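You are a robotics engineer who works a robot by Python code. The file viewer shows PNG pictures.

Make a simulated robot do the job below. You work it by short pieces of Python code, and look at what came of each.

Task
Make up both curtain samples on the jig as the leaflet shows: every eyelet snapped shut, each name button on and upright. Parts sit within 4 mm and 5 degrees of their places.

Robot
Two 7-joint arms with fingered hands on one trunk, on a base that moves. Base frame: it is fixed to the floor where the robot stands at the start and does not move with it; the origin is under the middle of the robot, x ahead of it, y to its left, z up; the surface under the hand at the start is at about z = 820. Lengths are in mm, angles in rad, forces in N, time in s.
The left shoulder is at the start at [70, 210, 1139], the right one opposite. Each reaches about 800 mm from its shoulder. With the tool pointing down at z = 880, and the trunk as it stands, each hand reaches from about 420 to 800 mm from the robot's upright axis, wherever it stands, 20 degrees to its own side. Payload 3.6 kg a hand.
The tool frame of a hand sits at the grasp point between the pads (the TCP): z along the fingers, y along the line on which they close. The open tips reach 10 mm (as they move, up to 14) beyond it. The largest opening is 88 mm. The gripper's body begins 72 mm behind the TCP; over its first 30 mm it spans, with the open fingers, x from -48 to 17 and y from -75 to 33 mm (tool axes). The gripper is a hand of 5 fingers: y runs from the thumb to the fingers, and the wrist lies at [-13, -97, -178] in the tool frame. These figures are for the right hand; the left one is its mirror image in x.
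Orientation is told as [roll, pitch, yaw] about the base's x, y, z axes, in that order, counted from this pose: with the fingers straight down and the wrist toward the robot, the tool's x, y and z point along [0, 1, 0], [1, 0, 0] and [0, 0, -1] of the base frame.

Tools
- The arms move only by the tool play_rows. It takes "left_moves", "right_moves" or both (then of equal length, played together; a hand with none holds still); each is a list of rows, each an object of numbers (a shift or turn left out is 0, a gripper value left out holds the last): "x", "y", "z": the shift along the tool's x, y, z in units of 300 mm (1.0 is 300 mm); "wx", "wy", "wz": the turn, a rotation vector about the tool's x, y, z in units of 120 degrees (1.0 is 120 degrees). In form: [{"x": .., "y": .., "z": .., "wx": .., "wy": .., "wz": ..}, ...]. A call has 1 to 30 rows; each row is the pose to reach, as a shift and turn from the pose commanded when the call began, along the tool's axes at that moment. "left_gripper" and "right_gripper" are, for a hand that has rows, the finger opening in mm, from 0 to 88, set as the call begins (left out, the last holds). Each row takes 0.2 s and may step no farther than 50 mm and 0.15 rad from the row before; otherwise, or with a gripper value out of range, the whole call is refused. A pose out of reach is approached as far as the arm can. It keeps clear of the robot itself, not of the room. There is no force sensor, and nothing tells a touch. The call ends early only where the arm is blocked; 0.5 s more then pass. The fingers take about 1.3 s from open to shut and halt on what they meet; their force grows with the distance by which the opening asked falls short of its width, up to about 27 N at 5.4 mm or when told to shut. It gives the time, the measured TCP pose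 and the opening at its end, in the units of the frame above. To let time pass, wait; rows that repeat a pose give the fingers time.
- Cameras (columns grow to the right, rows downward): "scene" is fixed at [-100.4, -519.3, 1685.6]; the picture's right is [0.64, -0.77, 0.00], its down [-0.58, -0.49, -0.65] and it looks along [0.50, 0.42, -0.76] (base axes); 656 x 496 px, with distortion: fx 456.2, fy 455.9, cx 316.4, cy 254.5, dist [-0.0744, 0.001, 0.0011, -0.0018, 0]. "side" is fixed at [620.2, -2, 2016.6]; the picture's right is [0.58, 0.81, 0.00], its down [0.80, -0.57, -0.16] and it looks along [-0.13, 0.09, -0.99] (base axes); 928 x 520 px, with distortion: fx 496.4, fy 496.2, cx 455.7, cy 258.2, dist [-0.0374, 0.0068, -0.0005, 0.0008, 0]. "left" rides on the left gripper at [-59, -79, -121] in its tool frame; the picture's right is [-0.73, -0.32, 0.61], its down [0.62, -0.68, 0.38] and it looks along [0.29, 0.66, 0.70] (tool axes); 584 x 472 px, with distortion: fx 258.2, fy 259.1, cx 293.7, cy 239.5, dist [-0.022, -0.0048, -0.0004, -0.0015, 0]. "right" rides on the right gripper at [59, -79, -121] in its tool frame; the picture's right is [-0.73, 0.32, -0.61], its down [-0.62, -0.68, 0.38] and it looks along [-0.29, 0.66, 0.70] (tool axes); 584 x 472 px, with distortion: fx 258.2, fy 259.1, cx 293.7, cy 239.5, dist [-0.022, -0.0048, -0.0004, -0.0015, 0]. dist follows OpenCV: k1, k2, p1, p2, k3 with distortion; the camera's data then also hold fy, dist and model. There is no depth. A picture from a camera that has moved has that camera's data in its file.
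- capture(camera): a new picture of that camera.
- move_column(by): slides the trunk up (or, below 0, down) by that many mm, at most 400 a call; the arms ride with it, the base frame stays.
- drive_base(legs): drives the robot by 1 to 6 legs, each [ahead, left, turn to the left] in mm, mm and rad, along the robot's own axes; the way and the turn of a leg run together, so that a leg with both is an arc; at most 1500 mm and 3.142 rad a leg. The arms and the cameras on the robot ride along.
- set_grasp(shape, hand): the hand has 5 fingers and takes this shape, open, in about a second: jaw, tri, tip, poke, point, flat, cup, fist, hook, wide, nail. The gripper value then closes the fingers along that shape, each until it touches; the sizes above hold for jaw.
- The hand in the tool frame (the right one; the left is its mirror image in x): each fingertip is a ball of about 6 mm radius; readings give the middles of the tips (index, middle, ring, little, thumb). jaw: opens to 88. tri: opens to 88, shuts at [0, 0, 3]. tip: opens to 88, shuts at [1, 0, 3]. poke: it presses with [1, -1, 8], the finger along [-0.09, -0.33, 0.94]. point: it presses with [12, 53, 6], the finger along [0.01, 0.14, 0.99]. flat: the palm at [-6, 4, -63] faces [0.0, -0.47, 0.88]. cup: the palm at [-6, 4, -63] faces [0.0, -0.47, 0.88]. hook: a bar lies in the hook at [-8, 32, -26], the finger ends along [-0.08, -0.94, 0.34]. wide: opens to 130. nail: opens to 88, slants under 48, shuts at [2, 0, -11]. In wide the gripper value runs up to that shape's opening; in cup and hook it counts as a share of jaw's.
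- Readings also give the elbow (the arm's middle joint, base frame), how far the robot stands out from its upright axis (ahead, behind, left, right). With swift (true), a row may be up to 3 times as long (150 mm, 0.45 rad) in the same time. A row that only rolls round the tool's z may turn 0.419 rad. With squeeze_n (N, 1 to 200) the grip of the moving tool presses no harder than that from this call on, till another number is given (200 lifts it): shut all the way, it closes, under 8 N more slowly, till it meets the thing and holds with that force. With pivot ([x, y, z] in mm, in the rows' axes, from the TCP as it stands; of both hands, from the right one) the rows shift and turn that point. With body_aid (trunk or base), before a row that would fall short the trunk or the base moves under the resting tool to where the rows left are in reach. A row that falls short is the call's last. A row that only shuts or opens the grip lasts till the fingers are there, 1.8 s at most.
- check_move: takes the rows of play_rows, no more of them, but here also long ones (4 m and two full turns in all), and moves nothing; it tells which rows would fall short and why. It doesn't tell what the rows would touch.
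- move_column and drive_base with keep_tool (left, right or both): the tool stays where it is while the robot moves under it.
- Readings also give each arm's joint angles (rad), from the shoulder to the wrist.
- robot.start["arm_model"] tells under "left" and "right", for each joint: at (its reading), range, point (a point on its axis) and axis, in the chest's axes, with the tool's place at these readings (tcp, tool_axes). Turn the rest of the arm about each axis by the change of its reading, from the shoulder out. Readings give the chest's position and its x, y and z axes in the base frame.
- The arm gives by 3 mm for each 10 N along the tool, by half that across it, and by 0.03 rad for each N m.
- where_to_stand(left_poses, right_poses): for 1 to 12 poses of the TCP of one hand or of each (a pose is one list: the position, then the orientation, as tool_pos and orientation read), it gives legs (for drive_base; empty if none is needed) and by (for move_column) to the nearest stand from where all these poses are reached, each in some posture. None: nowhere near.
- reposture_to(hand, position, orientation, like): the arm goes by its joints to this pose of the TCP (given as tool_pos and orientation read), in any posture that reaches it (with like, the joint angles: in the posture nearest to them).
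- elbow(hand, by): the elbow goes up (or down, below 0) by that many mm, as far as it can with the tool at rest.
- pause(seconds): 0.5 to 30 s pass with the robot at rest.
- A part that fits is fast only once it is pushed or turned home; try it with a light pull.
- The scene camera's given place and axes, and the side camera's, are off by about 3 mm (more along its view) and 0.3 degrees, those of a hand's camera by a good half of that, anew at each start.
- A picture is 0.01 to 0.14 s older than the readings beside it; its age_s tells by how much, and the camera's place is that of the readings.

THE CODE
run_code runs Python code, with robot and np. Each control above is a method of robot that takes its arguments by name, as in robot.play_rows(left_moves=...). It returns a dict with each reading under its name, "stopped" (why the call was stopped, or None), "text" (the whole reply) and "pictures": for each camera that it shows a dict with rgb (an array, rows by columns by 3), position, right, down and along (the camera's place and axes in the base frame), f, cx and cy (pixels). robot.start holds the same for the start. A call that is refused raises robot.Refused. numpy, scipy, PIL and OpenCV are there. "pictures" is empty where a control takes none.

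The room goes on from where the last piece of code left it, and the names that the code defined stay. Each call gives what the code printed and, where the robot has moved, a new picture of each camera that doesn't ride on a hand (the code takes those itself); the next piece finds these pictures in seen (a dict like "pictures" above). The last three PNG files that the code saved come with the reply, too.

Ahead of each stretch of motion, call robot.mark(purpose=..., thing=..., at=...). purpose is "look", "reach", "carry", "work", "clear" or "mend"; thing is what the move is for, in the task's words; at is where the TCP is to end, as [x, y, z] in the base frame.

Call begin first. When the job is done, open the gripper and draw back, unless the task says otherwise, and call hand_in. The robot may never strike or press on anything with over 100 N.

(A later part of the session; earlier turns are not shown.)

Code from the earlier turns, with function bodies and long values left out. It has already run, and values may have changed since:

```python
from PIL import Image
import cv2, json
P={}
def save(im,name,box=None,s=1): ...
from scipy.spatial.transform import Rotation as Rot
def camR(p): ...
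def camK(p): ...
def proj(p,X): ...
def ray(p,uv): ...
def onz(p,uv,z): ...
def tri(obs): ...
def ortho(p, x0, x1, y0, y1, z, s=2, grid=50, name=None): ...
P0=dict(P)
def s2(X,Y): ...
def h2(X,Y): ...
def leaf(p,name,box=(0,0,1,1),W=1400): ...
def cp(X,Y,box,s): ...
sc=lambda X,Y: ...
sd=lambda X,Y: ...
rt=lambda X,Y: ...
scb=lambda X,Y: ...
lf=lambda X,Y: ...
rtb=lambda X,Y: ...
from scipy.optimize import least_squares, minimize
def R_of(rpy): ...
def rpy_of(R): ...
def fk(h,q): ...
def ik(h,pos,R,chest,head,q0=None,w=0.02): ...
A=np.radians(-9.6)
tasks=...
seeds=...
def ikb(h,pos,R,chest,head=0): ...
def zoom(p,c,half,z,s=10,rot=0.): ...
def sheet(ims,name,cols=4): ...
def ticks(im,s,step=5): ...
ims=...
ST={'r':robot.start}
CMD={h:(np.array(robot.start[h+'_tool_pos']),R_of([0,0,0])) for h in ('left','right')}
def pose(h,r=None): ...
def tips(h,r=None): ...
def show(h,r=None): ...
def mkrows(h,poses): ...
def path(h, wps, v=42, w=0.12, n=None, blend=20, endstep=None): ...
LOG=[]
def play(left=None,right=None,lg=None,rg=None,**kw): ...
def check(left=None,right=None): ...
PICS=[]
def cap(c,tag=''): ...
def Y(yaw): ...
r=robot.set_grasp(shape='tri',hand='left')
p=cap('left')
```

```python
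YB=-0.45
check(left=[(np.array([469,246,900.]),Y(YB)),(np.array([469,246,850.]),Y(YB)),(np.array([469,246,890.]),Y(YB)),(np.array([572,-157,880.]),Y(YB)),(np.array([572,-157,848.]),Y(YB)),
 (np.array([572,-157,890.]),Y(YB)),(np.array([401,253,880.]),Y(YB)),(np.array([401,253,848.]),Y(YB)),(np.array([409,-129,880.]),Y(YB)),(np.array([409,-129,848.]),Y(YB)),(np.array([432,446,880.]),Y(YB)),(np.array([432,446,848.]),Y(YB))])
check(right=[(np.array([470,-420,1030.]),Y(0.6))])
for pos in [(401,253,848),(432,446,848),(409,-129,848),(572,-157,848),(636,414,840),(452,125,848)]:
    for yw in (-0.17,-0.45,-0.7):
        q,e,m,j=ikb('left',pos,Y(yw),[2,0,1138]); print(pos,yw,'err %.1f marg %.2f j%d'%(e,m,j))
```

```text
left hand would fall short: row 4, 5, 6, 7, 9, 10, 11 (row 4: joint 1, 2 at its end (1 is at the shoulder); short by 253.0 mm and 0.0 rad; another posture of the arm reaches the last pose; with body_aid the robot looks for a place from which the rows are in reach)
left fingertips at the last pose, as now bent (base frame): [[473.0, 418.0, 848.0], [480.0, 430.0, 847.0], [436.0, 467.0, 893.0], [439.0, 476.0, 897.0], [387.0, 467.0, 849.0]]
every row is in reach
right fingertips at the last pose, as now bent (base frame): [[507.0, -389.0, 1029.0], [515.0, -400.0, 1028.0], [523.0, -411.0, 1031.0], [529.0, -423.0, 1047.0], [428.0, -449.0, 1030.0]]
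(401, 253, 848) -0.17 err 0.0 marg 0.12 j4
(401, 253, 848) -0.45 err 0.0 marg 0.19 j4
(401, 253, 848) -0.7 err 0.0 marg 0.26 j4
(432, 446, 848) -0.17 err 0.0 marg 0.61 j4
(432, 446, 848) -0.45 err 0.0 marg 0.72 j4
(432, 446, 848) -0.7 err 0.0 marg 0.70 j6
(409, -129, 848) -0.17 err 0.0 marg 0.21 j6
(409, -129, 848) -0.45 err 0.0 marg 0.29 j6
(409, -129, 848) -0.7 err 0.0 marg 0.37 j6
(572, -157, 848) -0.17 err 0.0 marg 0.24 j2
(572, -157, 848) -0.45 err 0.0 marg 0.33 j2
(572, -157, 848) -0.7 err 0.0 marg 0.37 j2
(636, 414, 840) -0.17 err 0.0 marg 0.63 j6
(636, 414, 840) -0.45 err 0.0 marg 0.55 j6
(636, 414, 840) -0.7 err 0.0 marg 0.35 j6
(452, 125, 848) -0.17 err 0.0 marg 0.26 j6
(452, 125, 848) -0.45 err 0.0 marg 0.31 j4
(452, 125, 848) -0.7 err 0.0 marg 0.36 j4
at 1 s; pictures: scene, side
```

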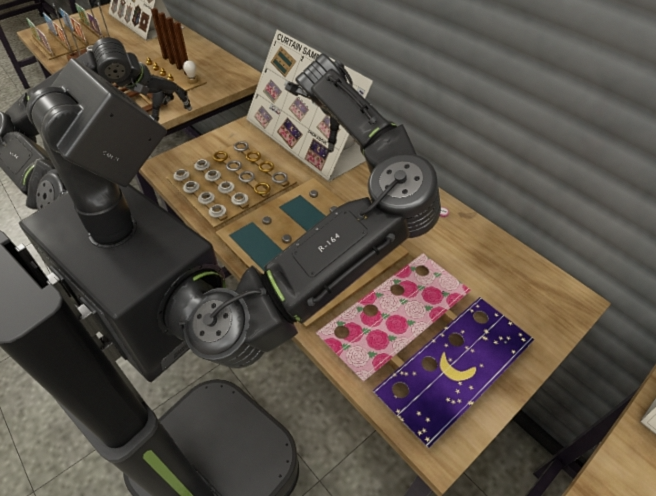

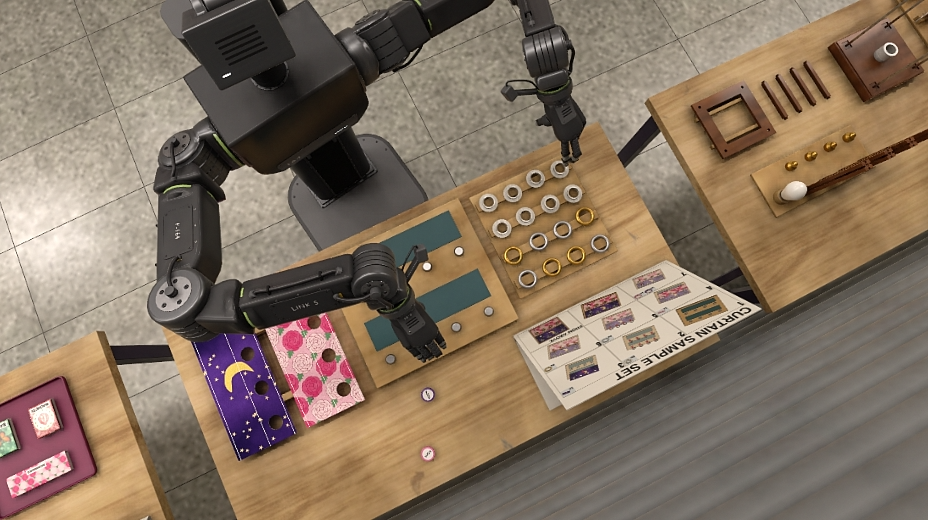

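```python
YB=-0.5
robot.mark(purpose='clear',thing='right hand off the jig, to wait over the curtain panels',at=[470,-420,1030])
play(right=path('right',[((470,-420,1030),Y(0.6))])); show('right')
qL,e,m,j=ikb('left',(469,246,925),Y(YB),[2.6,1.3,1138]); print(np.round(qL,2),e,m,j)
q0=np.array(ST['r']['left_joint angles'])
for t in np.linspace(0,1,9):
    p,R,pts=fk('left',q0*(1-t)+qL*t); print(np.round(p+[2.6,1.3,1138]),np.round(rpy_of(R)*57.3),np.round(pts[3]+[2.6,1.3,1138]))
p=cap('right','park'); PR1=p; save(p['rgb'],'a.png',s=2)
```

```text
right [470.8, -420.1, 1031.1] [0.003, -0.001, 0.601] grip 87.5 cmd [ 470. -420. 1030.] q [1.963, 1.531, -1.761, 1.731, 1.874, -1.169, -0.424] t 4.5 stop None
   tips [[5.6, 49.1, 2.1], [-8.8, 50.5, 2.9], [-22.6, 50.5, -0.1], [-36.5, 48.3, -16.4], [-0.2, -50.2, 1.6]] chest [1.6, -0.6, 1138.7]
[ 1.3  1.3 -1.4  2.1  1.2 -0.9  0.4] 0.002910005163764896 0.36038772371704964 4
[ 414.  387. 1071.] [-0. -0.  0.] [  77.  518. 1130.]
[ 424.  378. 1049.] [-2. -0. -2.] [  81.  517. 1118.]
[ 434.  364. 1026.] [-4. -0. -4.] [  89.  516. 1107.]
[ 444.  344. 1006.] [-5. -1. -8.] [ 100.  514. 1099.]
[453. 321. 987.] [ -6.  -1. -11.] [ 114.  512. 1093.]
[461. 296. 970.] [ -5.  -1. -16.] [ 130.  509. 1091.]
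[466. 274. 954.] [ -4.  -1. -20.] [ 146.  506. 1095.]
[469. 256. 939.] [ -3.  -1. -25.] [ 161.  502. 1103.]
[469. 246. 925.] [ -0.  -0. -29.] [ 173.  500. 1116.]
at 4 s; pictures: scene, side, a.png
```

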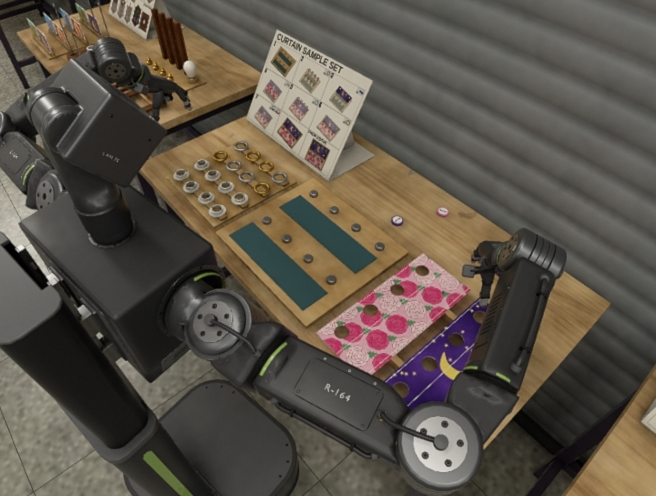

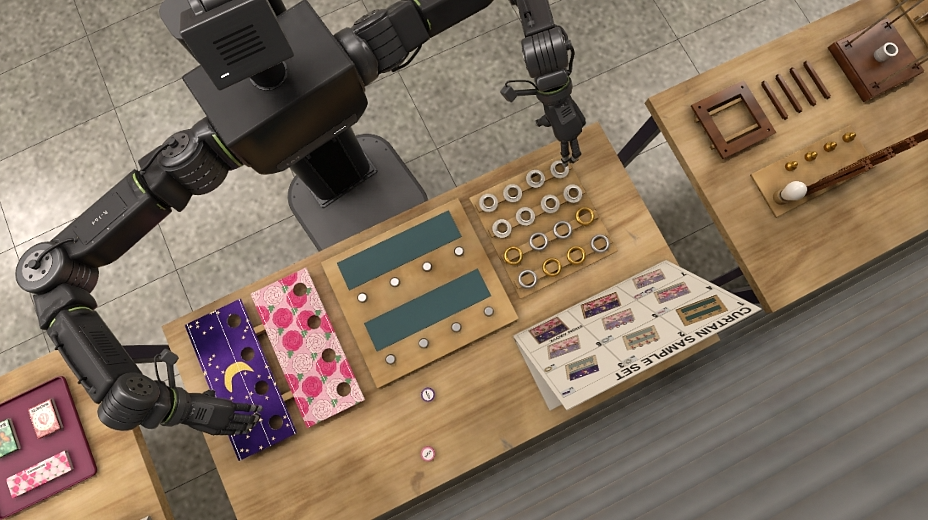

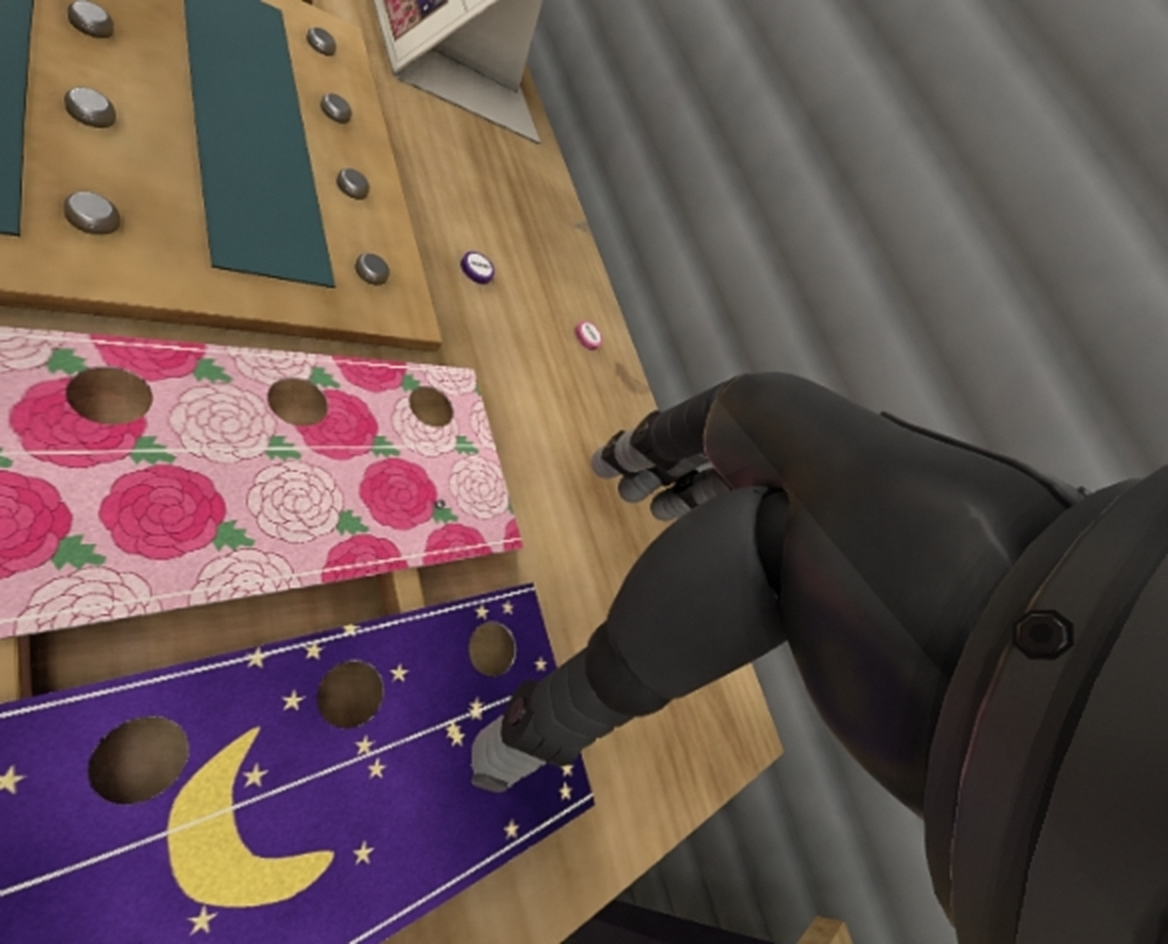

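```python
PS1=dict(seen)
robot.mark(purpose='reach',thing='first eyelet back',at=[469,246,848])
r=robot.reposture_to(hand='left',position=[469,246,925],orientation=[0,0,YB],like=[float(x) for x in qL]); ST['r']=r
CMD['left']=(np.array([469,246,925.]),Y(YB)); show('left')
p=cap('left','b0hover'); PL1=p; save(p['rgb'],'a.png',s=2)
check(left=[(np.array([469,246,900.]),Y(YB)),(np.array([469,246,850.]),Y(YB)),(np.array([469,246,890.]),Y(YB)),(np.array([572,-157,880.]),Y(YB)),(np.array([572,-157,848.]),Y(YB)),
 (np.array([572,-157,890.]),Y(YB)),(np.array([401,253,880.]),Y(YB)),(np.array([401,253,848.]),Y(YB)),(np.array([409,-129,880.]),Y(YB)),(np.array([409,-129,848.]),Y(YB)),(np.array([432,446,880.]),Y(YB)),(np.array([432,446,848.]),Y(YB))]);
```

```text
left [468.5, 246.3, 924.6] [-0.003, 0.001, -0.496] grip 86.3 cmd [469. 246. 925.] q [1.227, 1.316, -1.307, 2.159, 1.22, -0.956, 0.415] t 8.6 stop None
   tips [[-6.5, 49.7, 1.5], [6.7, 50.1, 3.4], [21.2, -6.1, -45.9], [31.0, -7.0, -52.0], [-0.7, -50.2, 1.0]] chest [1.4, 0.3, 1137.7]
every row is in reach
left fingertips at the last pose, as now bent (base frame): [[472.0, 416.0, 846.0], [479.0, 428.0, 845.0], [437.0, 467.0, 894.0], [441.0, 477.0, 900.0], [388.0, 470.0, 847.0]]
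at 9 s; pictures: scene, side, a.png
```

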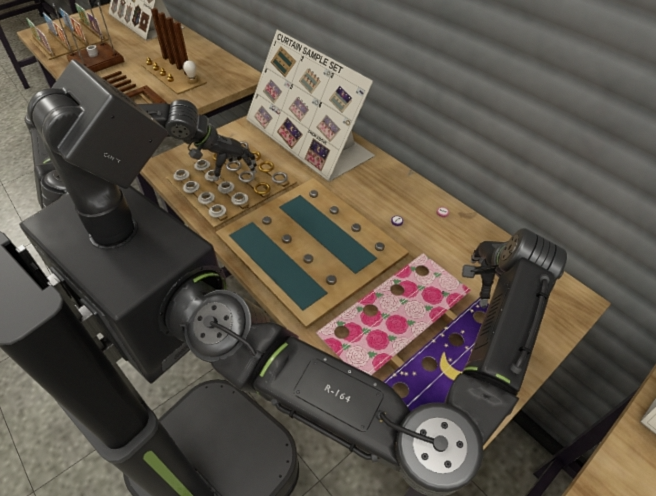

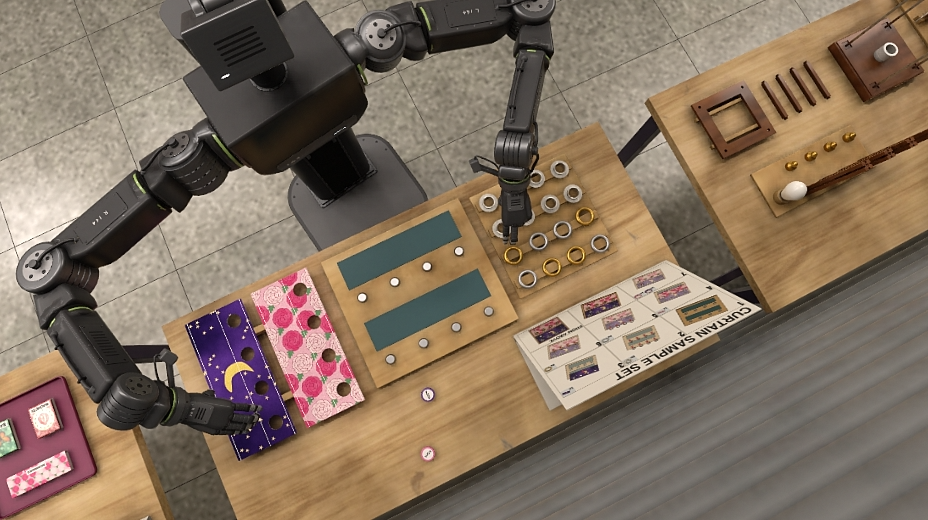

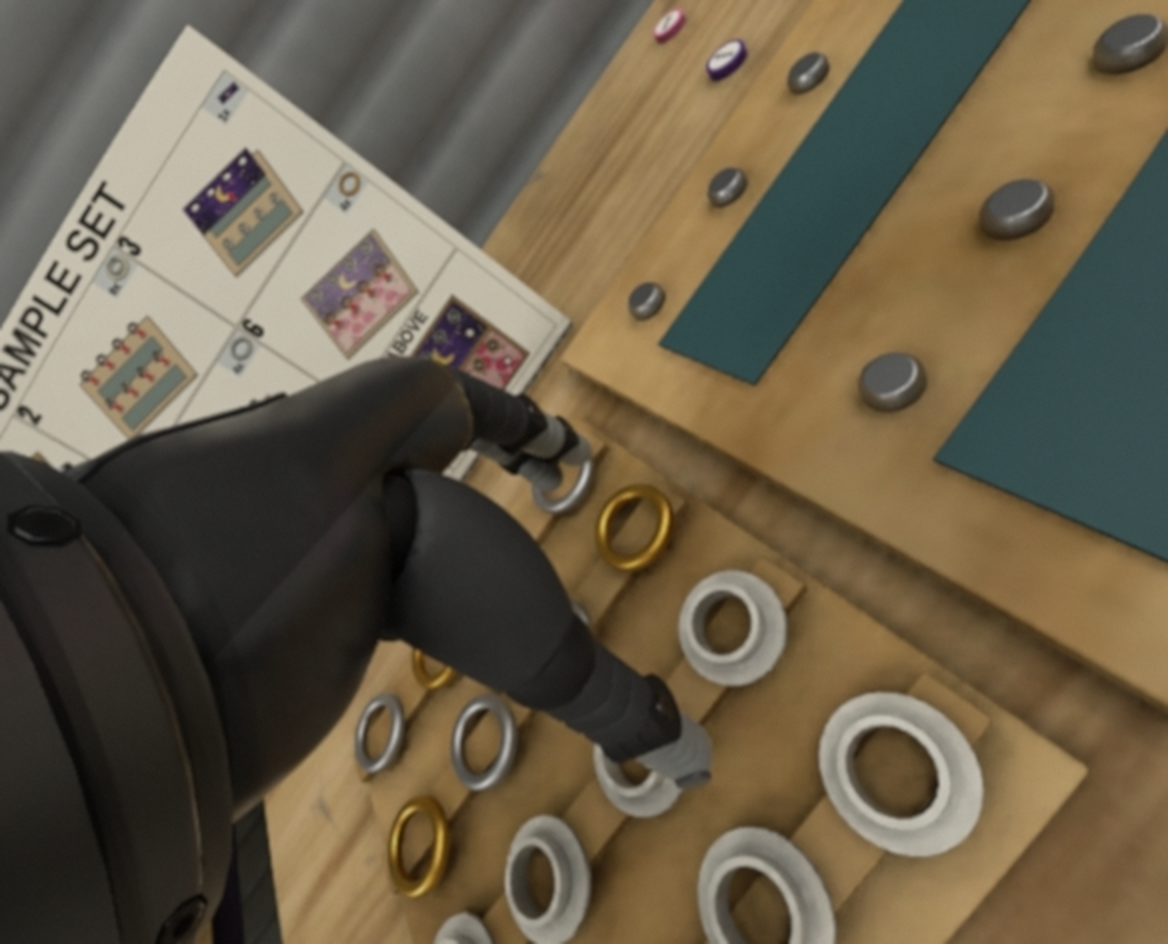

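```python
from scipy.ndimage import map_coordinates, gaussian_filter1d, gaussian_filter
np.set_printoptions(precision=2,suppress=True,linewidth=170)
def feat(p,kind):
    key='F'+kind
    if key not in p:
        a=p['rgb'].astype(float)
        p[key]={'lum':a.mean(2),'blue':a[...,2],'red':a[...,0],'green':a[...,1],'b-r':a[...,2]-a[...,0],'b-g':a[...,2]-a[...,1],'r-g':a[...,0]-a[...,1],'b/r':100*a[...,2]/(a[...,0]+8)}[kind]
    return p[key]
def samp(p,kind,X):
    uv=proj(p,X); F=feat(p,kind)
    v=map_coordinates(F,[uv[...,1],uv[...,0]],order=3 if F.size<0 else 1,mode='nearest')
    ok=(uv[...,0]>1)&(uv[...,0]<F.shape[1]-2)&(uv[...,1]>1)&(uv[...,1]<F.shape[0]-2)
    return v,ok
def fitcirc(p,c,z,r0,kind='blue',mode=-1,win=3,fixr=False,arc=None,it=3,minq=0.25):
    # mode -1: falls outward, +1: rises outward, 2: bright ridge
    c=np.array(c[:2],float); r=r0
    th=np.linspace(0,2*np.pi,72,endpoint=False)
    if arc is not None:
        v=c-p['position'][:2]; a0=np.arctan2(v[1],v[0])   # 0 = far side
        th=a0+np.radians(np.linspace(arc[0],arc[1],60))
    for k in range(it):
        w=win if k==0 else max(win*0.6,1.2)
        rr=r+np.arange(-w-1,w+1.01,0.1)
        X=np.stack([c[0]+np.cos(th)[:,None]*rr,c[1]+np.sin(th)[:,None]*rr,np.full((len(th),len(rr)),float(z))],-1)
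        v,ok=samp(p,kind,X); ok=ok.all(1)
        mmpx=np.linalg.norm(p['position']-np.r_[c,z])/p['f']
        sg=max(0.5*mmpx/0.1,2)
        g=gaussian_filter1d(v,sg,axis=1,mode='nearest') if mode==2 else mode*gaussian_filter1d(v,sg,axis=1,order=1,mode='nearest')
        gi=g[:,10:-10]; i=gi.argmax(1); s=gi.max(1)
        ok&=(i>0)&(i<gi.shape[1]-1)
        if ok.sum()<12: return None
        ok&=s>minq*np.percentile(s[ok],75)
        re=rr[10:-10][i]; Q=c+np.c_[np.cos(th),np.sin(th)]*re[:,None]; Q=Q[ok]
        if len(Q)<12: return None
        f=lambda x:np.linalg.norm(Q-x[:2],axis=1)-(r0 if fixr else x[2])
        so=least_squares(f,np.r_[c,r],loss='cauchy',f_scale=0.25*max(mmpx,0.6))
        c=so.x[:2]; r=r0 if fixr else so.x[2]
    return dict(c=np.r_[c,z],r=r,mad=np.median(np.abs(so.fun)),n=len(Q),uv=proj(p,np.r_[c,z]),Q=Q)
U=np.array([np.cos(A),np.sin(A)]);V=np.array([-np.sin(A),np.cos(A)])
def o1(X,Yp,z):  # pixel of first ortho of side cam -> xy at height z
    return onz(P0['side'],proj(P0['side'],[900-Yp/1.4,500-X/1.4,820]),z)[:2]+[3,1]
backs=[o1(*q,831) for q in [(355,605),(263,592),(165,578),(78,563),(339,706),(249,685),(152,680),(62,660)]]
rings=[o1(*q,832) for q in [(380,507),(279,495),(186,480),(93,473),(388,413),(295,398),(203,382),(111,366)]]
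print(np.round(backs),np.round(rings))
for i,b in enumerate(backs):
    o=[];o2=[]
    for p in (P0['left'],PL1):
        f=fitcirc(p,b,831,23,win=4)
        if f is None: continue
        g=fitcirc(p,f['c'],840,13.8,kind='lum',mode=2,win=2.5)
        print(i,f['c'],round(f['r'],2),round(f['mad'],2),f['n'],'|',(g['c'],round(g['r'],2),round(g['mad'],2),g['n']) if g else None)
        o.append((p,f['uv'])); 
        if g:o2.append((p,g['uv']))
    if len(o)==2 and len(o2)==2: print('    ',tri(o),tri(o2))
ims=[ticks(zoom(PL1,backs[4],32,831,s=11),11),ticks(zoom(PL1,backs[0],32,831,s=11),11),ticks(zoom(PL1,(452,125),32,832,s=11),11),ticks(zoom(PR1,(409,-129),32,832,s=11),11)]
sheet(ims,'a.png',2)
```

```text
[[472. 245.]
 [481. 310.]
 [491. 380.]
 [502. 441.]
 [401. 256.]
 [416. 320.]
 [419. 389.]
 [433. 453.]] [[542. 227.]
 [550. 299.]
 [561. 364.]
 [566. 430.]
 [608. 222.]
 [619. 287.]
 [630. 352.]
 [641. 417.]]
0 [474.04 240.48 831.  ] 23.9 0.1 72 | (array([474.22, 240.37, 840.  ]), np.float64(15.23), np.float64(0.21), 72)
0 [472.86 245.2  831.  ] 24.26 0.1 72 | (array([472.82, 245.19, 840.  ]), np.float64(15.05), np.float64(0.1), 72)
     (array([467.79, 244.2 , 844.44]), [array([0.5, 0.9]), array([-1.1, -1. ])]) (array([467.88, 244.13, 852.95]), [array([0.5, 1. ]), array([-1.2, -1.2])])
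1 [483.18 307.01 831.  ] 23.95 0.11 72 | (array([483.37, 307.03, 840.  ]), np.float64(15.29), np.float64(0.09), 72)
1 [482.33 312.51 831.  ] 24.43 0.09 34 | (array([482.13, 312.72, 840.  ]), np.float64(15.11), np.float64(0.15), 45)
     (array([477.25, 308.  , 843.08]), [array([0.4, 0.7]), array([-0.9, -1. ])]) (array([477.2 , 308.09, 851.8 ]), [array([0.5, 0.9]), array([-1.1, -1.2])])
2 [493.88 377.19 831.  ] 23.97 0.1 72 | (array([493.72, 377.14, 840.  ]), np.float64(15.27), np.float64(0.2), 72)
2 [493.05 384.23 831.  ] 24.34 0.14 57 | (array([492.7 , 383.67, 840.  ]), np.float64(14.92), np.float64(0.09), 72)
     (array([487.4 , 375.72, 843.27]), [array([0.4, 0.7]), array([-0.9, -1.1])]) (array([487.66, 375.84, 850.87]), [array([0.4, 0.8]), array([-0.9, -1.2])])
3 [505.89 440.45 831.  ] 23.91 0.1 72 | (array([505.82, 440.79, 840.  ]), np.float64(15.46), np.float64(0.22), 72)
3 [505.61 447.89 831.  ] 24.0 0.11 20 | None
4 [400.93 252.39 831.  ] 23.83 0.1 72 | (array([400.81, 252.37, 840.  ]), np.float64(14.91), np.float64(0.12), 72)
4 [398.53 257.5  831.  ] 24.1 0.01 72 | (array([398.41, 257.48, 840.  ]), np.float64(14.86), np.float64(0.0), 72)
     (array([397.28, 255.81, 847.5 ]), [array([0.7, 0.5]), array([-1.4, -0.6])]) (array([397.17, 255.77, 855.95]), [array([0.8, 0.6]), array([-1.5, -0.7])])
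5 [416.29 316.9  831.  ] 23.84 0.09 72 | (array([416.08, 316.91, 840.  ]), np.float64(14.93), np.float64(0.09), 72)
5 [414.16 323.01 831.  ] 24.15 0.1 43 | (array([414.05, 322.91, 840.  ]), np.float64(14.94), np.float64(0.01), 45)
     (array([412.35, 317.34, 844.97]), [array([0.6, 0.7]), array([-1.3, -1. ])]) (array([412.27, 317.34, 853.16]), [array([0.6, 0.7]), array([-1.3, -1. ])])
6 [419.1  387.24 831.  ] 23.84 0.09 72 | (array([419.06, 387.34, 840.  ]), np.float64(15.13), np.float64(0.1), 72)
7 [435.04 452.47 831.  ] 23.86 0.1 72 | (array([435.06, 452.68, 840.  ]), np.float64(15.23), np.float64(0.1), 68)
at 9 s; pictures: a.png
```

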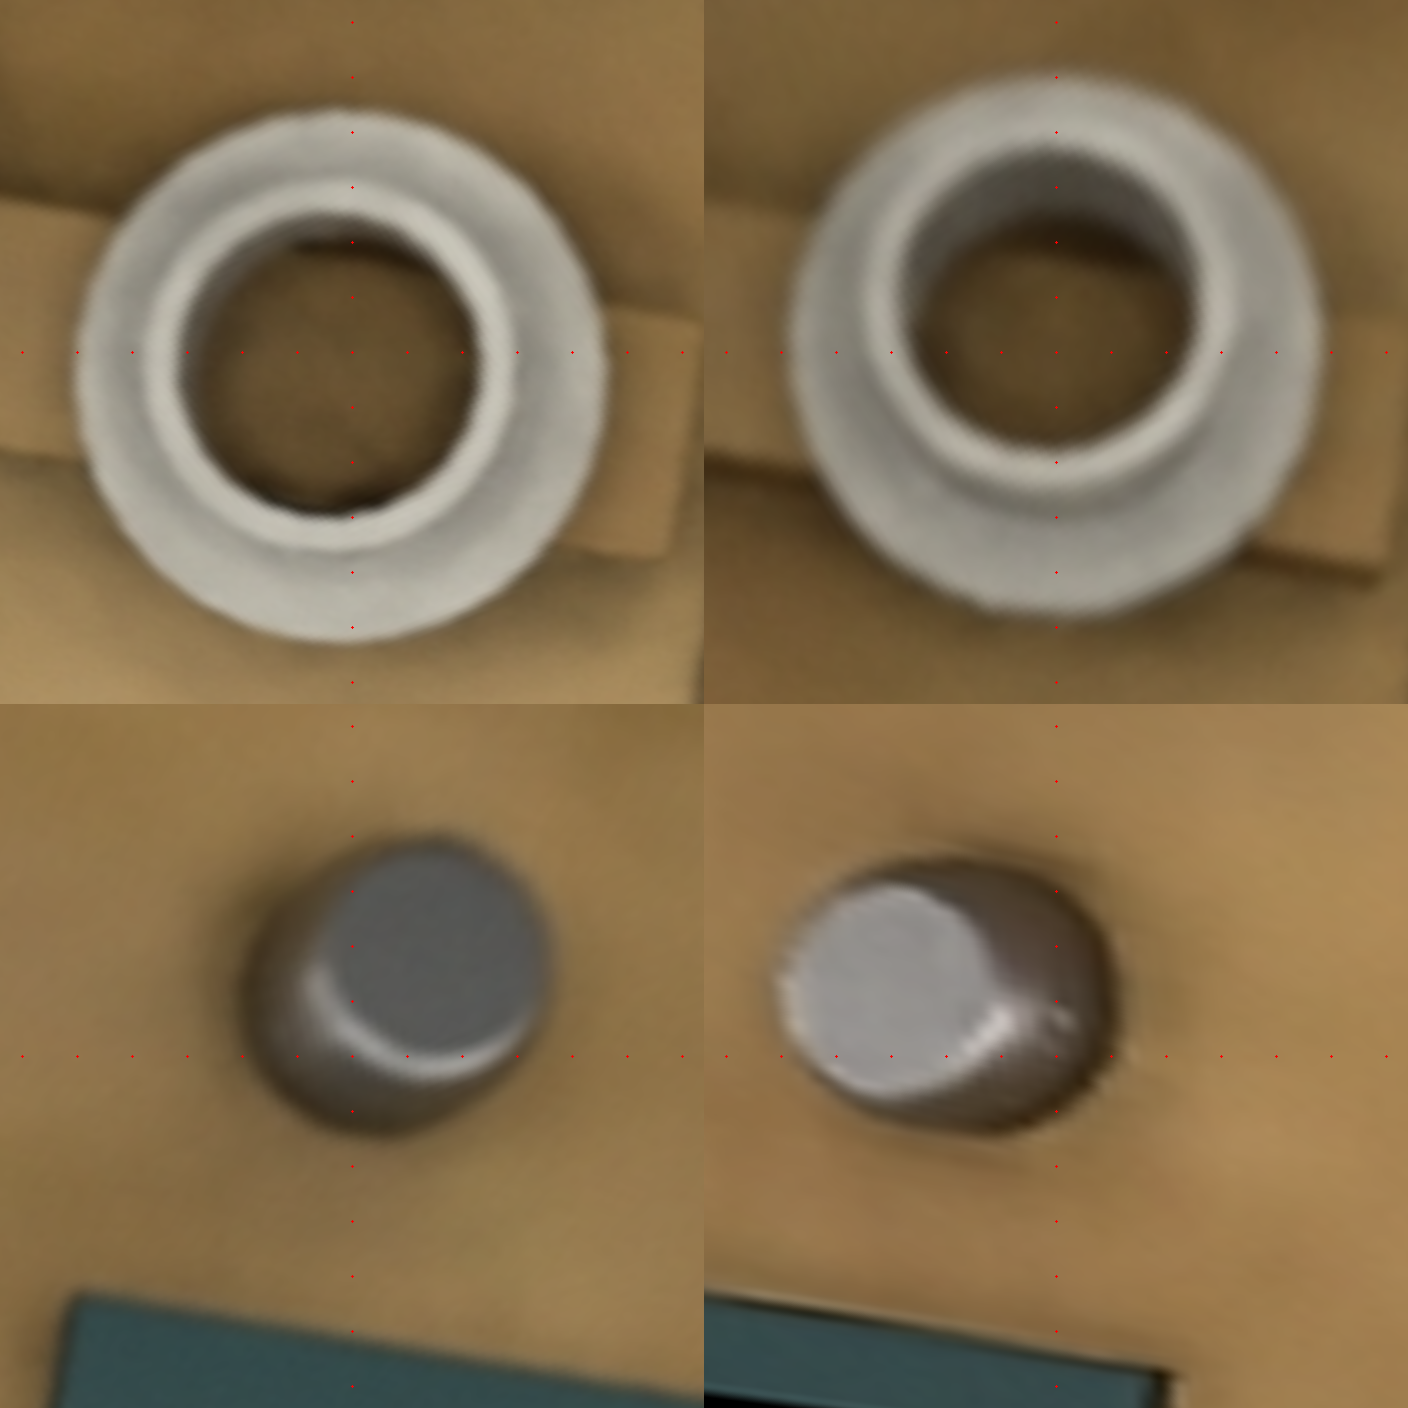

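```python
PT={}
for i,b in enumerate(backs): PT['fl%d'%i]=np.r_[b,833.]; PT['ba%d'%i]=np.r_[b,842.]
for i,b in enumerate(rings): PT['ri%d'%i]=np.r_[b,834.]
pg0=np.array([615.2,97.5])
for k in range(4):
    PT['pg%d'%k]=np.r_[pg0-V*85.3*k,841.]; PT['pg%d'%(k+4)]=np.r_[pg0-U*163-V*85.3*k,841.]
    PT['hr%d'%k]=np.r_[np.array([565.5,-280])-U*85.3*(3-k),850.]; PT['hm%d'%k]=np.r_[np.array([536.5,-448.5])-U*85.3*(3-k),850.]
PT['bm']=np.array([687.3,-128.4,829.]);PT['br']=np.array([796.1,-205.6,829.])
GOLD={0,3,5,6}
def spec(n):
    k=n[:2]
    if k=='fl': return dict(r0=23.7,kind='blue',mode=-1)
    if k=='ba': return dict(r0=15,kind='lum',mode=2)
    if k=='ri': return dict(r0=23,kind='b/r',mode=(1 if int(n[2]) in GOLD else -1))
    if k=='pg': return dict(r0=10,kind='b/r',mode=-1)
    if k=='hr': return dict(r0=16,kind='red',mode=1)
    if k=='hm': return dict(r0=16,kind='b-g',mode=1)
    if k in('bm','br'): return dict(r0=12.5,kind='green',mode=-1)
def observe(p,names,pc=None,win=4,draw=None,minn=45):
    pc=pc or p; pc['rgb']=p['rgb']; out={}
    for n in names:
        s=spec(n); X=PT[n]
        if (X-pc['position'])@pc['along']<50: continue
        f=fitcirc(pc,X,X[2],win=(min(win,2.5) if n[:2]=='ba' else win),**s)
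        if f is None: continue
        mmpx=np.linalg.norm(pc['position']-X)/pc['f']
        if f['n']>=minn and f['mad']<0.35*max(mmpx,0.7) and abs(f['r']-s['r0'])<max(1.2,0.08*s['r0'],0.7*mmpx): out[n]=f
    if draw:
        im=cv2.resize(p['rgb'],None,fx=2,fy=2,interpolation=cv2.INTER_CUBIC)
        for n,f in out.items():
            for q in proj(pc,np.c_[f['Q'],np.full(len(f['Q']),f['c'][2])]): cv2.circle(im,(int(q[0]*2+1),int(q[1]*2+1)),1,(0,255,0),-1)
            cv2.putText(im,n,(int(f['uv'][0]*2),int(f['uv'][1]*2)),0,0.5,(0,255,255),1)
        Image.fromarray(im).save(draw)
    return out
for c in ('scene','side'): PS1[c]['cam']=c; P0[c]['cam']=c
VIEWS=[PS1['side'],PS1['scene'],P0['left'],PL1,P0['right'],PR1]
for p in VIEWS:
    p['obs']=observe(p,list(PT),win=5)
    print(p['cam'],{n:(round(f['r'],1)) for n,f in p['obs'].items()})
```

```text
side {'fl0': np.float64(23.1), 'ba0': np.float64(15.9), 'fl1': np.float64(23.1), 'ba1': np.float64(15.4), 'fl2': np.float64(23.2), 'ba2': np.float64(15.1), 'fl3': np.float64(23.2), 'ba3': np.float64(15.4), 'fl4': np.float64(23.0), 'ba4': np.float64(15.2), 'fl5': np.float64(23.1), 'fl6': np.float64(23.1), 'fl7': np.float64(23.0), 'ba7': np.float64(15.5), 'ri0': np.float64(21.3), 'ri1': np.float64(21.9), 'ri2': np.float64(21.9), 'ri3': np.float64(21.5), 'ri4': np.float64(21.8), 'ri7': np.float64(21.9), 'pg0': np.float64(9.5), 'pg4': np.float64(9.7), 'hr0': np.float64(16.3), 'hm0': np.float64(16.4), 'pg1': np.float64(9.6), 'pg5': np.float64(9.7), 'hr1': np.float64(16.2), 'hm1': np.float64(16.0), 'pg2': np.float64(9.7), 'pg6': np.float64(9.7), 'hr2': np.float64(16.2), 'hm2': np.float64(16.2), 'pg3': np.float64(9.7), 'pg7': np.float64(9.7), 'hr3': np.float64(16.3), 'hm3': np.float64(16.2), 'bm': np.float64(12.4), 'br': np.float64(12.8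)}
scene {'fl0': np.float64(23.8), 'fl1': np.float64(23.4), 'fl2': np.float64(23.7), 'fl3': np.float64(22.9), 'fl4': np.float64(23.8), 'ba4': np.float64(15.7), 'fl5': np.float64(23.1), 'fl6': np.float64(23.5), 'fl7': np.float64(22.7), 'ba7': np.float64(16.2), 'ri0': np.float64(23.2), 'ri1': np.float64(23.8), 'ri2': np.float64(23.1), 'ri4': np.float64(23.2), 'ri5': np.float64(23.6), 'ri6': np.float64(24.4), 'ri7': np.float64(22.7), 'pg0': np.float64(8.9), 'pg4': np.float64(9.2), 'hr0': np.float64(15.9), 'hm0': np.float64(16.2), 'pg1': np.float64(9.3), 'pg5': np.float64(9.6), 'hr1': np.float64(15.9), 'hm1': np.float64(16.1), 'pg2': np.float64(9.1), 'pg6': np.float64(8.8), 'hr2': np.float64(15.8), 'hm2': np.float64(15.9), 'pg3': np.float64(9.2), 'pg7': np.float64(9.3), 'hr3': np.float64(15.9), 'hm3': np.float64(15.9), 'bm': np.float64(12.7), 'br': np.float64(13.3)}
left {'fl0': np.float64(23.8), 'ba0': np.float64(15.1), 'fl1': np.float64(23.8), 'ba1': np.float64(15.2), 'fl2': np.float64(23.8), 'ba2': np.float64(15.2), 'fl3': np.float64(23.8), 'ba3': np.float64(15.4), 'fl4': np.float64(23.7), 'ba4': np.float64(14.8), 'fl5': np.float64(23.7), 'ba5': np.float64(14.8), 'fl6': np.float64(23.7), 'ba6': np.float64(15.0), 'fl7': np.float64(23.7), 'ba7': np.float64(15.1), 'ri0': np.float64(21.4), 'ri1': np.float64(23.0), 'ri2': np.float64(23.0), 'ri4': np.float64(23.0), 'ri7': np.float64(23.1)}
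left {'fl0': np.float64(24.0), 'ba0': np.float64(14.9), 'fl2': np.float64(24.1), 'ba2': np.float64(14.8), 'fl4': np.float64(23.9), 'ba4': np.float64(14.7), 'ba5': np.float64(14.8), 'ri2': np.float64(23.5), 'pg4': np.float64(10.2), 'pg5': np.float64(10.2), 'pg2': np.float64(10.1), 'bm': np.float64(13.4), 'br': np.float64(12.7)}
right {'pg0': np.float64(10.0), 'pg1': np.float64(10.1), 'pg5': np.float64(9.9), 'pg2': np.float64(10.1), 'hr3': np.float64(16.0), 'bm': np.float64(12.4), 'br': np.float64(12.9)}
right {'pg0': np.float64(9.8), 'hr1': np.float64(16.2), 'hm1': np.float64(16.4), 'pg2': np.float64(10.0), 'hr2': np.float64(16.2), 'hm2': np.float64(16.3), 'pg3': np.float64(9.9), 'pg7': np.float64(9.8), 'hr3': np.float64(16.1), 'hm3': np.float64(16.4), 'bm': np.float64(12.4), 'br': np.float64(12.8)}
at 9 s; pictures: none, as the robot has not moved
```

```python
CAL={c:np.zeros(6) for c in ('scene','side','left','right')}
def corr(p,d=None,e=None):
    d=CAL[p['cam']] if d is None else d
    R=camR(p); pos=p['position']+R.T@d[:3]; R2=Rot.from_rotvec(d[3:]).as_matrix()@R
    if e is None: e=p.get('e')
    if e is not None and 'tool' in p:
        Re=Rot.from_rotvec(e[3:]).as_matrix(); t=p['tool'][0]
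        pos=t+e[:3]+Re@(pos-t); R2=R2@Re.T
    q={k:v for k,v in p.items() if k not in('obs',)}
    q.update(position=pos,right=R2[0],down=R2[1],along=R2[2]); return q
def grp(n):
    k=n[:2]; return {'hr':'h','hm':'h','bm':'b','br':'b'}.get(k,k)
def BA(views,verbose=True,extra=None):
    from scipy.sparse import lil_matrix
    cnt={}
    for p in views:
        for n in p['obs']: cnt[n]=cnt.get(n,0)+1
    key=lambda n:('fl'+n[2:] if n[:2]=='ba' else n)
    names=sorted({key(n) for n in cnt}); gs=sorted({grp(n) for n in cnt}); cams=list(CAL)
    hv=[p for p in views if 'tool' in p]
    z0={g:np.mean([PT[n][2] for n in cnt if grp(n)==g]) for g in gs}
    x0=np.r_[np.concatenate([CAL[c]*[1,1,1,1e3,1e3,1e3] for c in cams]),np.concatenate([p.get('e',np.zeros(6))*[1,1,1,1e3,1e3,1e3] for p in hv]),np.concatenate([PT[n][:2] for n in names]),[z0[g] for g in gs]]
    S=np.array([1,1,1,1e-3,1e-3,1e-3]); o1_=24;o2_=o1_+6*len(hv);o3_=o2_+2*len(names)
    def pt(x,n): i=names.index(key(n)); return np.r_[x[o2_+2*i:o2_+2*i+2],x[o3_+gs.index(grp(n))]]
    idx=[]
    for p in views:
        ns=list(p['obs']); 
        I=np.array([[o2_+2*names.index(key(n)),o2_+2*names.index(key(n))+1,o3_+gs.index(grp(n))] for n in ns],int).reshape(-1,3)
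        sg=np.array([{'ri':0.5,'pg':0.35,'ba':0.3}.get(n[:2],0.25) for n in ns])
        idx.append((I,np.array([p['obs'][n]['uv'] for n in ns]).reshape(-1,2),sg,[j for j,q in enumerate(hv) if q is p]))
    def f(x,det=False):
        res=[]
        for p,(I,uv,sg,j) in zip(views,idx):
            if len(I)==0: continue
            ci=cams.index(p['cam']); e=x[o1_+6*j[0]:o1_+6*j[0]+6]*S if j else None
            q=corr({k:p[k] for k in p if k in('position','right','down','along','f','fy','cx','cy','dist','cam','tool')},x[6*ci:6*ci+6]*S,e)
            d=proj(q,x[I])-uv
            if det: print('  ',p['cam'],p.get('tag'),len(I),'rms %.2f'%np.sqrt((d**2).mean()),[(n,np.round(v,1)) for n,v in zip(p['obs'],d) if np.abs(v).max()>0.9])
            d=d/sg[:,None]; m=np.linalg.norm(d,axis=1,keepdims=True)+1e-9
            d=d*np.sqrt(np.log1p((m/2)**2))*2/m
            res.append(d.ravel())
        for ci,c in enumerate(cams):
            s=np.array([3,3,5,5.2,5.2,5.2])*(1 if c in('scene','side') else 0.6); res.append(x[6*ci:6*ci+6]/s)
        res.append((x[o1_:o2_].reshape(-1,6)/[.3,.3,.3,1.2,1.2,1.2]).ravel())
        if extra: res.append(extra(lambda n:pt(x,n)))
        return np.concatenate(res)
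    so=least_squares(f,x0,x_scale=1.0,max_nfev=25); x=so.x
    for ci,c in enumerate(cams): CAL[c]=x[6*ci:6*ci+6]*S
    for j,p in enumerate(hv): p['e']=x[o1_+6*j:o1_+6*j+6]*S
    for n in PT:
        if key(n) in names and grp(n) in gs: PT[n]=pt(x,n)
    sd=np.sqrt(np.diag(np.linalg.pinv(so.jac.T@so.jac)))
    if verbose:
        f(x,True)
        for ci,c in enumerate(cams): print(c,x[6*ci:6*ci+6],'+-',sd[6*ci:6*ci+6])
        print({g:(round(float(x[o3_+i]),2),round(float(sd[o3_+i]),2)) for i,g in enumerate(gs)})
    return so
BA(VIEWS)
for p in VIEWS: p['obs']=observe(p,list(PT),corr(p),win=2.5)
BA(VIEWS)
for n in PT: 
    if n[:2]!='ba': print(n,PT[n],end='; ')
for p in VIEWS: print('\n',p.get('e'),{k:round(float(np.mean([f['r'] for n,f in p['obs'].items() if n[:2]==k])),2) for k in {n[:2] for n in p['obs']}})
```

```text
side None 38 rms 0.37 [('ri0', array([-1.1, -2.9]))]
   scene None 35 rms 0.24 [('ri0', array([-1.1, -0.7]))]
   left None 21 rms 0.11 []
   left b0hover 13 rms 0.64 [('pg2', array([-0.8, -3.1]))]
   right None 7 rms 0.09 []
   right park 12 rms 0.13 []
scene [-1.59 -1.38 -1.33 -1.76  3.18 -3.31] +- [1.81 2.01 1.91 1.76 1.49 1.29]
side [-0.56  1.24 -2.21 -1.33 -3.36 -1.31] +- [2.2  2.51 1.87 2.04 1.85 1.21]
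left [-0.32  1.29  3.43  0.99  2.57 -3.14] +- [1.12 1.02 1.37 1.64 1.91 1.48]
right [-0.22 -0.4  -1.93  1.07 -2.93 -2.12] +- [1.11 1.01 1.39 1.56 1.92 1.46]
{'b': (829.03, 1.66), 'ba': (846.76, 1.66), 'fl': (838.4, 1.66), 'h': (850.59, 1.56), 'pg': (842.63, 1.56), 'ri': (838.38, 1.78)}
   side None 42 rms 0.15 []
   scene None 40 rms 0.21 [('ri0', array([ 1. , -0.5]))]
   left None 25 rms 0.14 []
   left b0hover 18 rms 0.15 []
   right None 7 rms 0.12 []
   right park 14 rms 0.22 [('pg6', array([-0.3,  1. ]))]
scene [-1.77 -0.87 -1.23 -2.58  3.1  -4.13] +- [1.78 1.95 1.86 1.68 1.47 1.23]
side [ 0.    0.67 -1.72 -0.86 -3.   -1.73] +- [2.17 2.47 1.83 2.02 1.82 1.18]
left [-0.61  0.94  3.33  0.74  2.6  -3.71] +- [1.07 1.01 1.34 1.55 1.68 1.39]
right [-0.72 -0.5  -2.29  0.73 -4.02 -2.25] +- [1.09 1.   1.35 1.52 1.84 1.43]
{'b': (829.47, 1.63), 'ba': (847.47, 1.62), 'fl': (839.22, 1.63), 'h': (850.71, 1.55), 'pg': (842.98, 1.54), 'ri': (838.94, 1.67)}
fl0 [471.37 246.22 839.22]; fl1 [480.54 310.75 839.22]; fl2 [490.99 378.96 839.22]; fl3 [502.95 440.76 839.22]; fl4 [400.44 257.95 839.22]; fl5 [415.41 320.49 839.22]; fl6 [418.44 388.89 839.22]; fl7 [434.09 452.48 839.22]; ri0 [540.2  228.95 838.94]; ri1 [549.01 299.04 838.94]; ri2 [560.35 364.35 838.94]; ri3 [568.89 428.2  838.94]; ri4 [606.67 221.99 838.94]; ri5 [616.68 287.25 838.94]; ri6 [628.09 352.25 838.94]; ri7 [641.04 417.63 838.94]; pg0 [614.43 100.62 842.98]; pg4 [457.24 127.36 842.98]; hr0 [ 313.04 -233.06  850.71]; hm0 [ 284.17 -400.73  850.71]; pg1 [599.74  16.67 842.98]; pg5 [442.27  43.47 842.98]; hr1 [ 397.09 -247.84  850.71]; hm1 [ 368.16 -415.23  850.71]; pg2 [585.39 -67.25 842.98]; pg6 [427.61 -40.63 842.98]; hr2 [ 480.65 -261.99  850.71]; hm2 [ 451.94 -429.64  850.71]; pg3 [ 570.72 -151.26  842.98]; pg7 [ 413.57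 -123.55  842.98]; hr3 [ 564.71 -276.27  850.71]; hm3 [ 535.92 -444.15  850.71]; bm [ 688.43 -128.39  829.47]; br [ 796.88 -205.24  829.47]; 
 None {'ba': 15.51, 'bm': 12.45, 'hm': 16.17, 'pg': 9.69, 'fl': 23.08, 'hr': 16.24, 'br': 12.78, 'ri': 22.76}

 None {'ba': 15.74, 'bm': 12.73, 'hm': 16.03, 'pg': 9.3, 'fl': 23.37, 'hr': 15.91, 'br': 13.28, 'ri': 22.98}

 [-0.24 -0.01  0.12 -0.   -0.   -0.  ] {'pg': 10.76, 'ba': 14.78, 'ri': 22.93, 'fl': 23.22}

 [ 0.24 -0.08 -0.15  0.   -0.    0.  ] {'ba': 14.34, 'bm': 13.13, 'pg': 10.07, 'fl': 23.15, 'br': 13.6, 'ri': 23.08}

 [-0.08  0.07 -0.06  0.    0.   -0.  ] {'bm': 12.51, 'hr': 16.06, 'br': 12.96, 'pg': 10.01}

 [ 0.08  0.    0.07  0.   -0.   -0.  ] {'bm': 12.48, 'hm': 16.4, 'pg': 9.91, 'hr': 16.23, 'br': 12.88}
at 9 s; pictures: none, as the robot has not moved
```

```python
def goto(h,wps,g=None,**kw):
    pk={k:kw.pop(k) for k in ('v','w','n','blend') if k in kw}
    ps=path(h,wps,**pk)
    r=play(**{h:ps,h[0]+'g':g},**kw); return r
b=PT['fl0']
goto('left',[((b[0],b[1],872),Y(YB))],g=44); show('left')
p=cap('left','b0low'); PL2=p; save(p['rgb'],'a.png',s=2)
def drawtips(p,name,box=(220,180,440,420),s=5,extra=None):
    q=corr(p); t,R=p['tool']; W=t+p['tips']@R.T
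    im=np.array(Image.fromarray(p['rgb']).crop(box).resize(((box[2]-box[0])*s,(box[3]-box[1])*s),Image.LANCZOS))
    tp=lambda uv:(int((uv[0]-box[0]+.5)*s),int((uv[1]-box[1]+.5)*s))
    for k in (0,1,4):
        d=W[k]-q['position'];L=np.linalg.norm(d);d/=L;a=np.cross(d,[0,0,1]);a/=np.linalg.norm(a);bb=np.cross(d,a)
        for th in np.linspace(0,6.28,30): cv2.circle(im,tp(proj(q,W[k]+6*(a*np.cos(th)+bb*np.sin(th)))),1,(0,255,0),-1)
    for c,r in (extra or []):
        for th in np.linspace(0,6.28,50): cv2.circle(im,tp(proj(q,np.array(c)+r*np.array([np.cos(th),np.sin(th),0]))),1,(255,0,0),-1)
    if name: Image.fromarray(im).save(name)
    return im
drawtips(p,'b.png',extra=[(PT['fl0'],23.1),(PT['ba0'],14.4)]);
```

```text
left [469.4, 246.1, 870.8] [-0.003, 0.002, -0.496] grip 43.0 cmd [471.4 246.2 872. ] q [1.129, 1.286, -1.388, 2.11, 1.073, -0.826, 0.456] t 9.8 stop None
   tips [[-6.5, 26.8, 3.0], [7.2, 27.1, 2.9], [21.6, -6.1, -46.7], [31.0, -7.0, -52.0], [-0.3, -27.0, 2.2]] chest [2.1, -0.7, 1142.0]
at 10 s; pictures: scene, side, a.png, b.png
```

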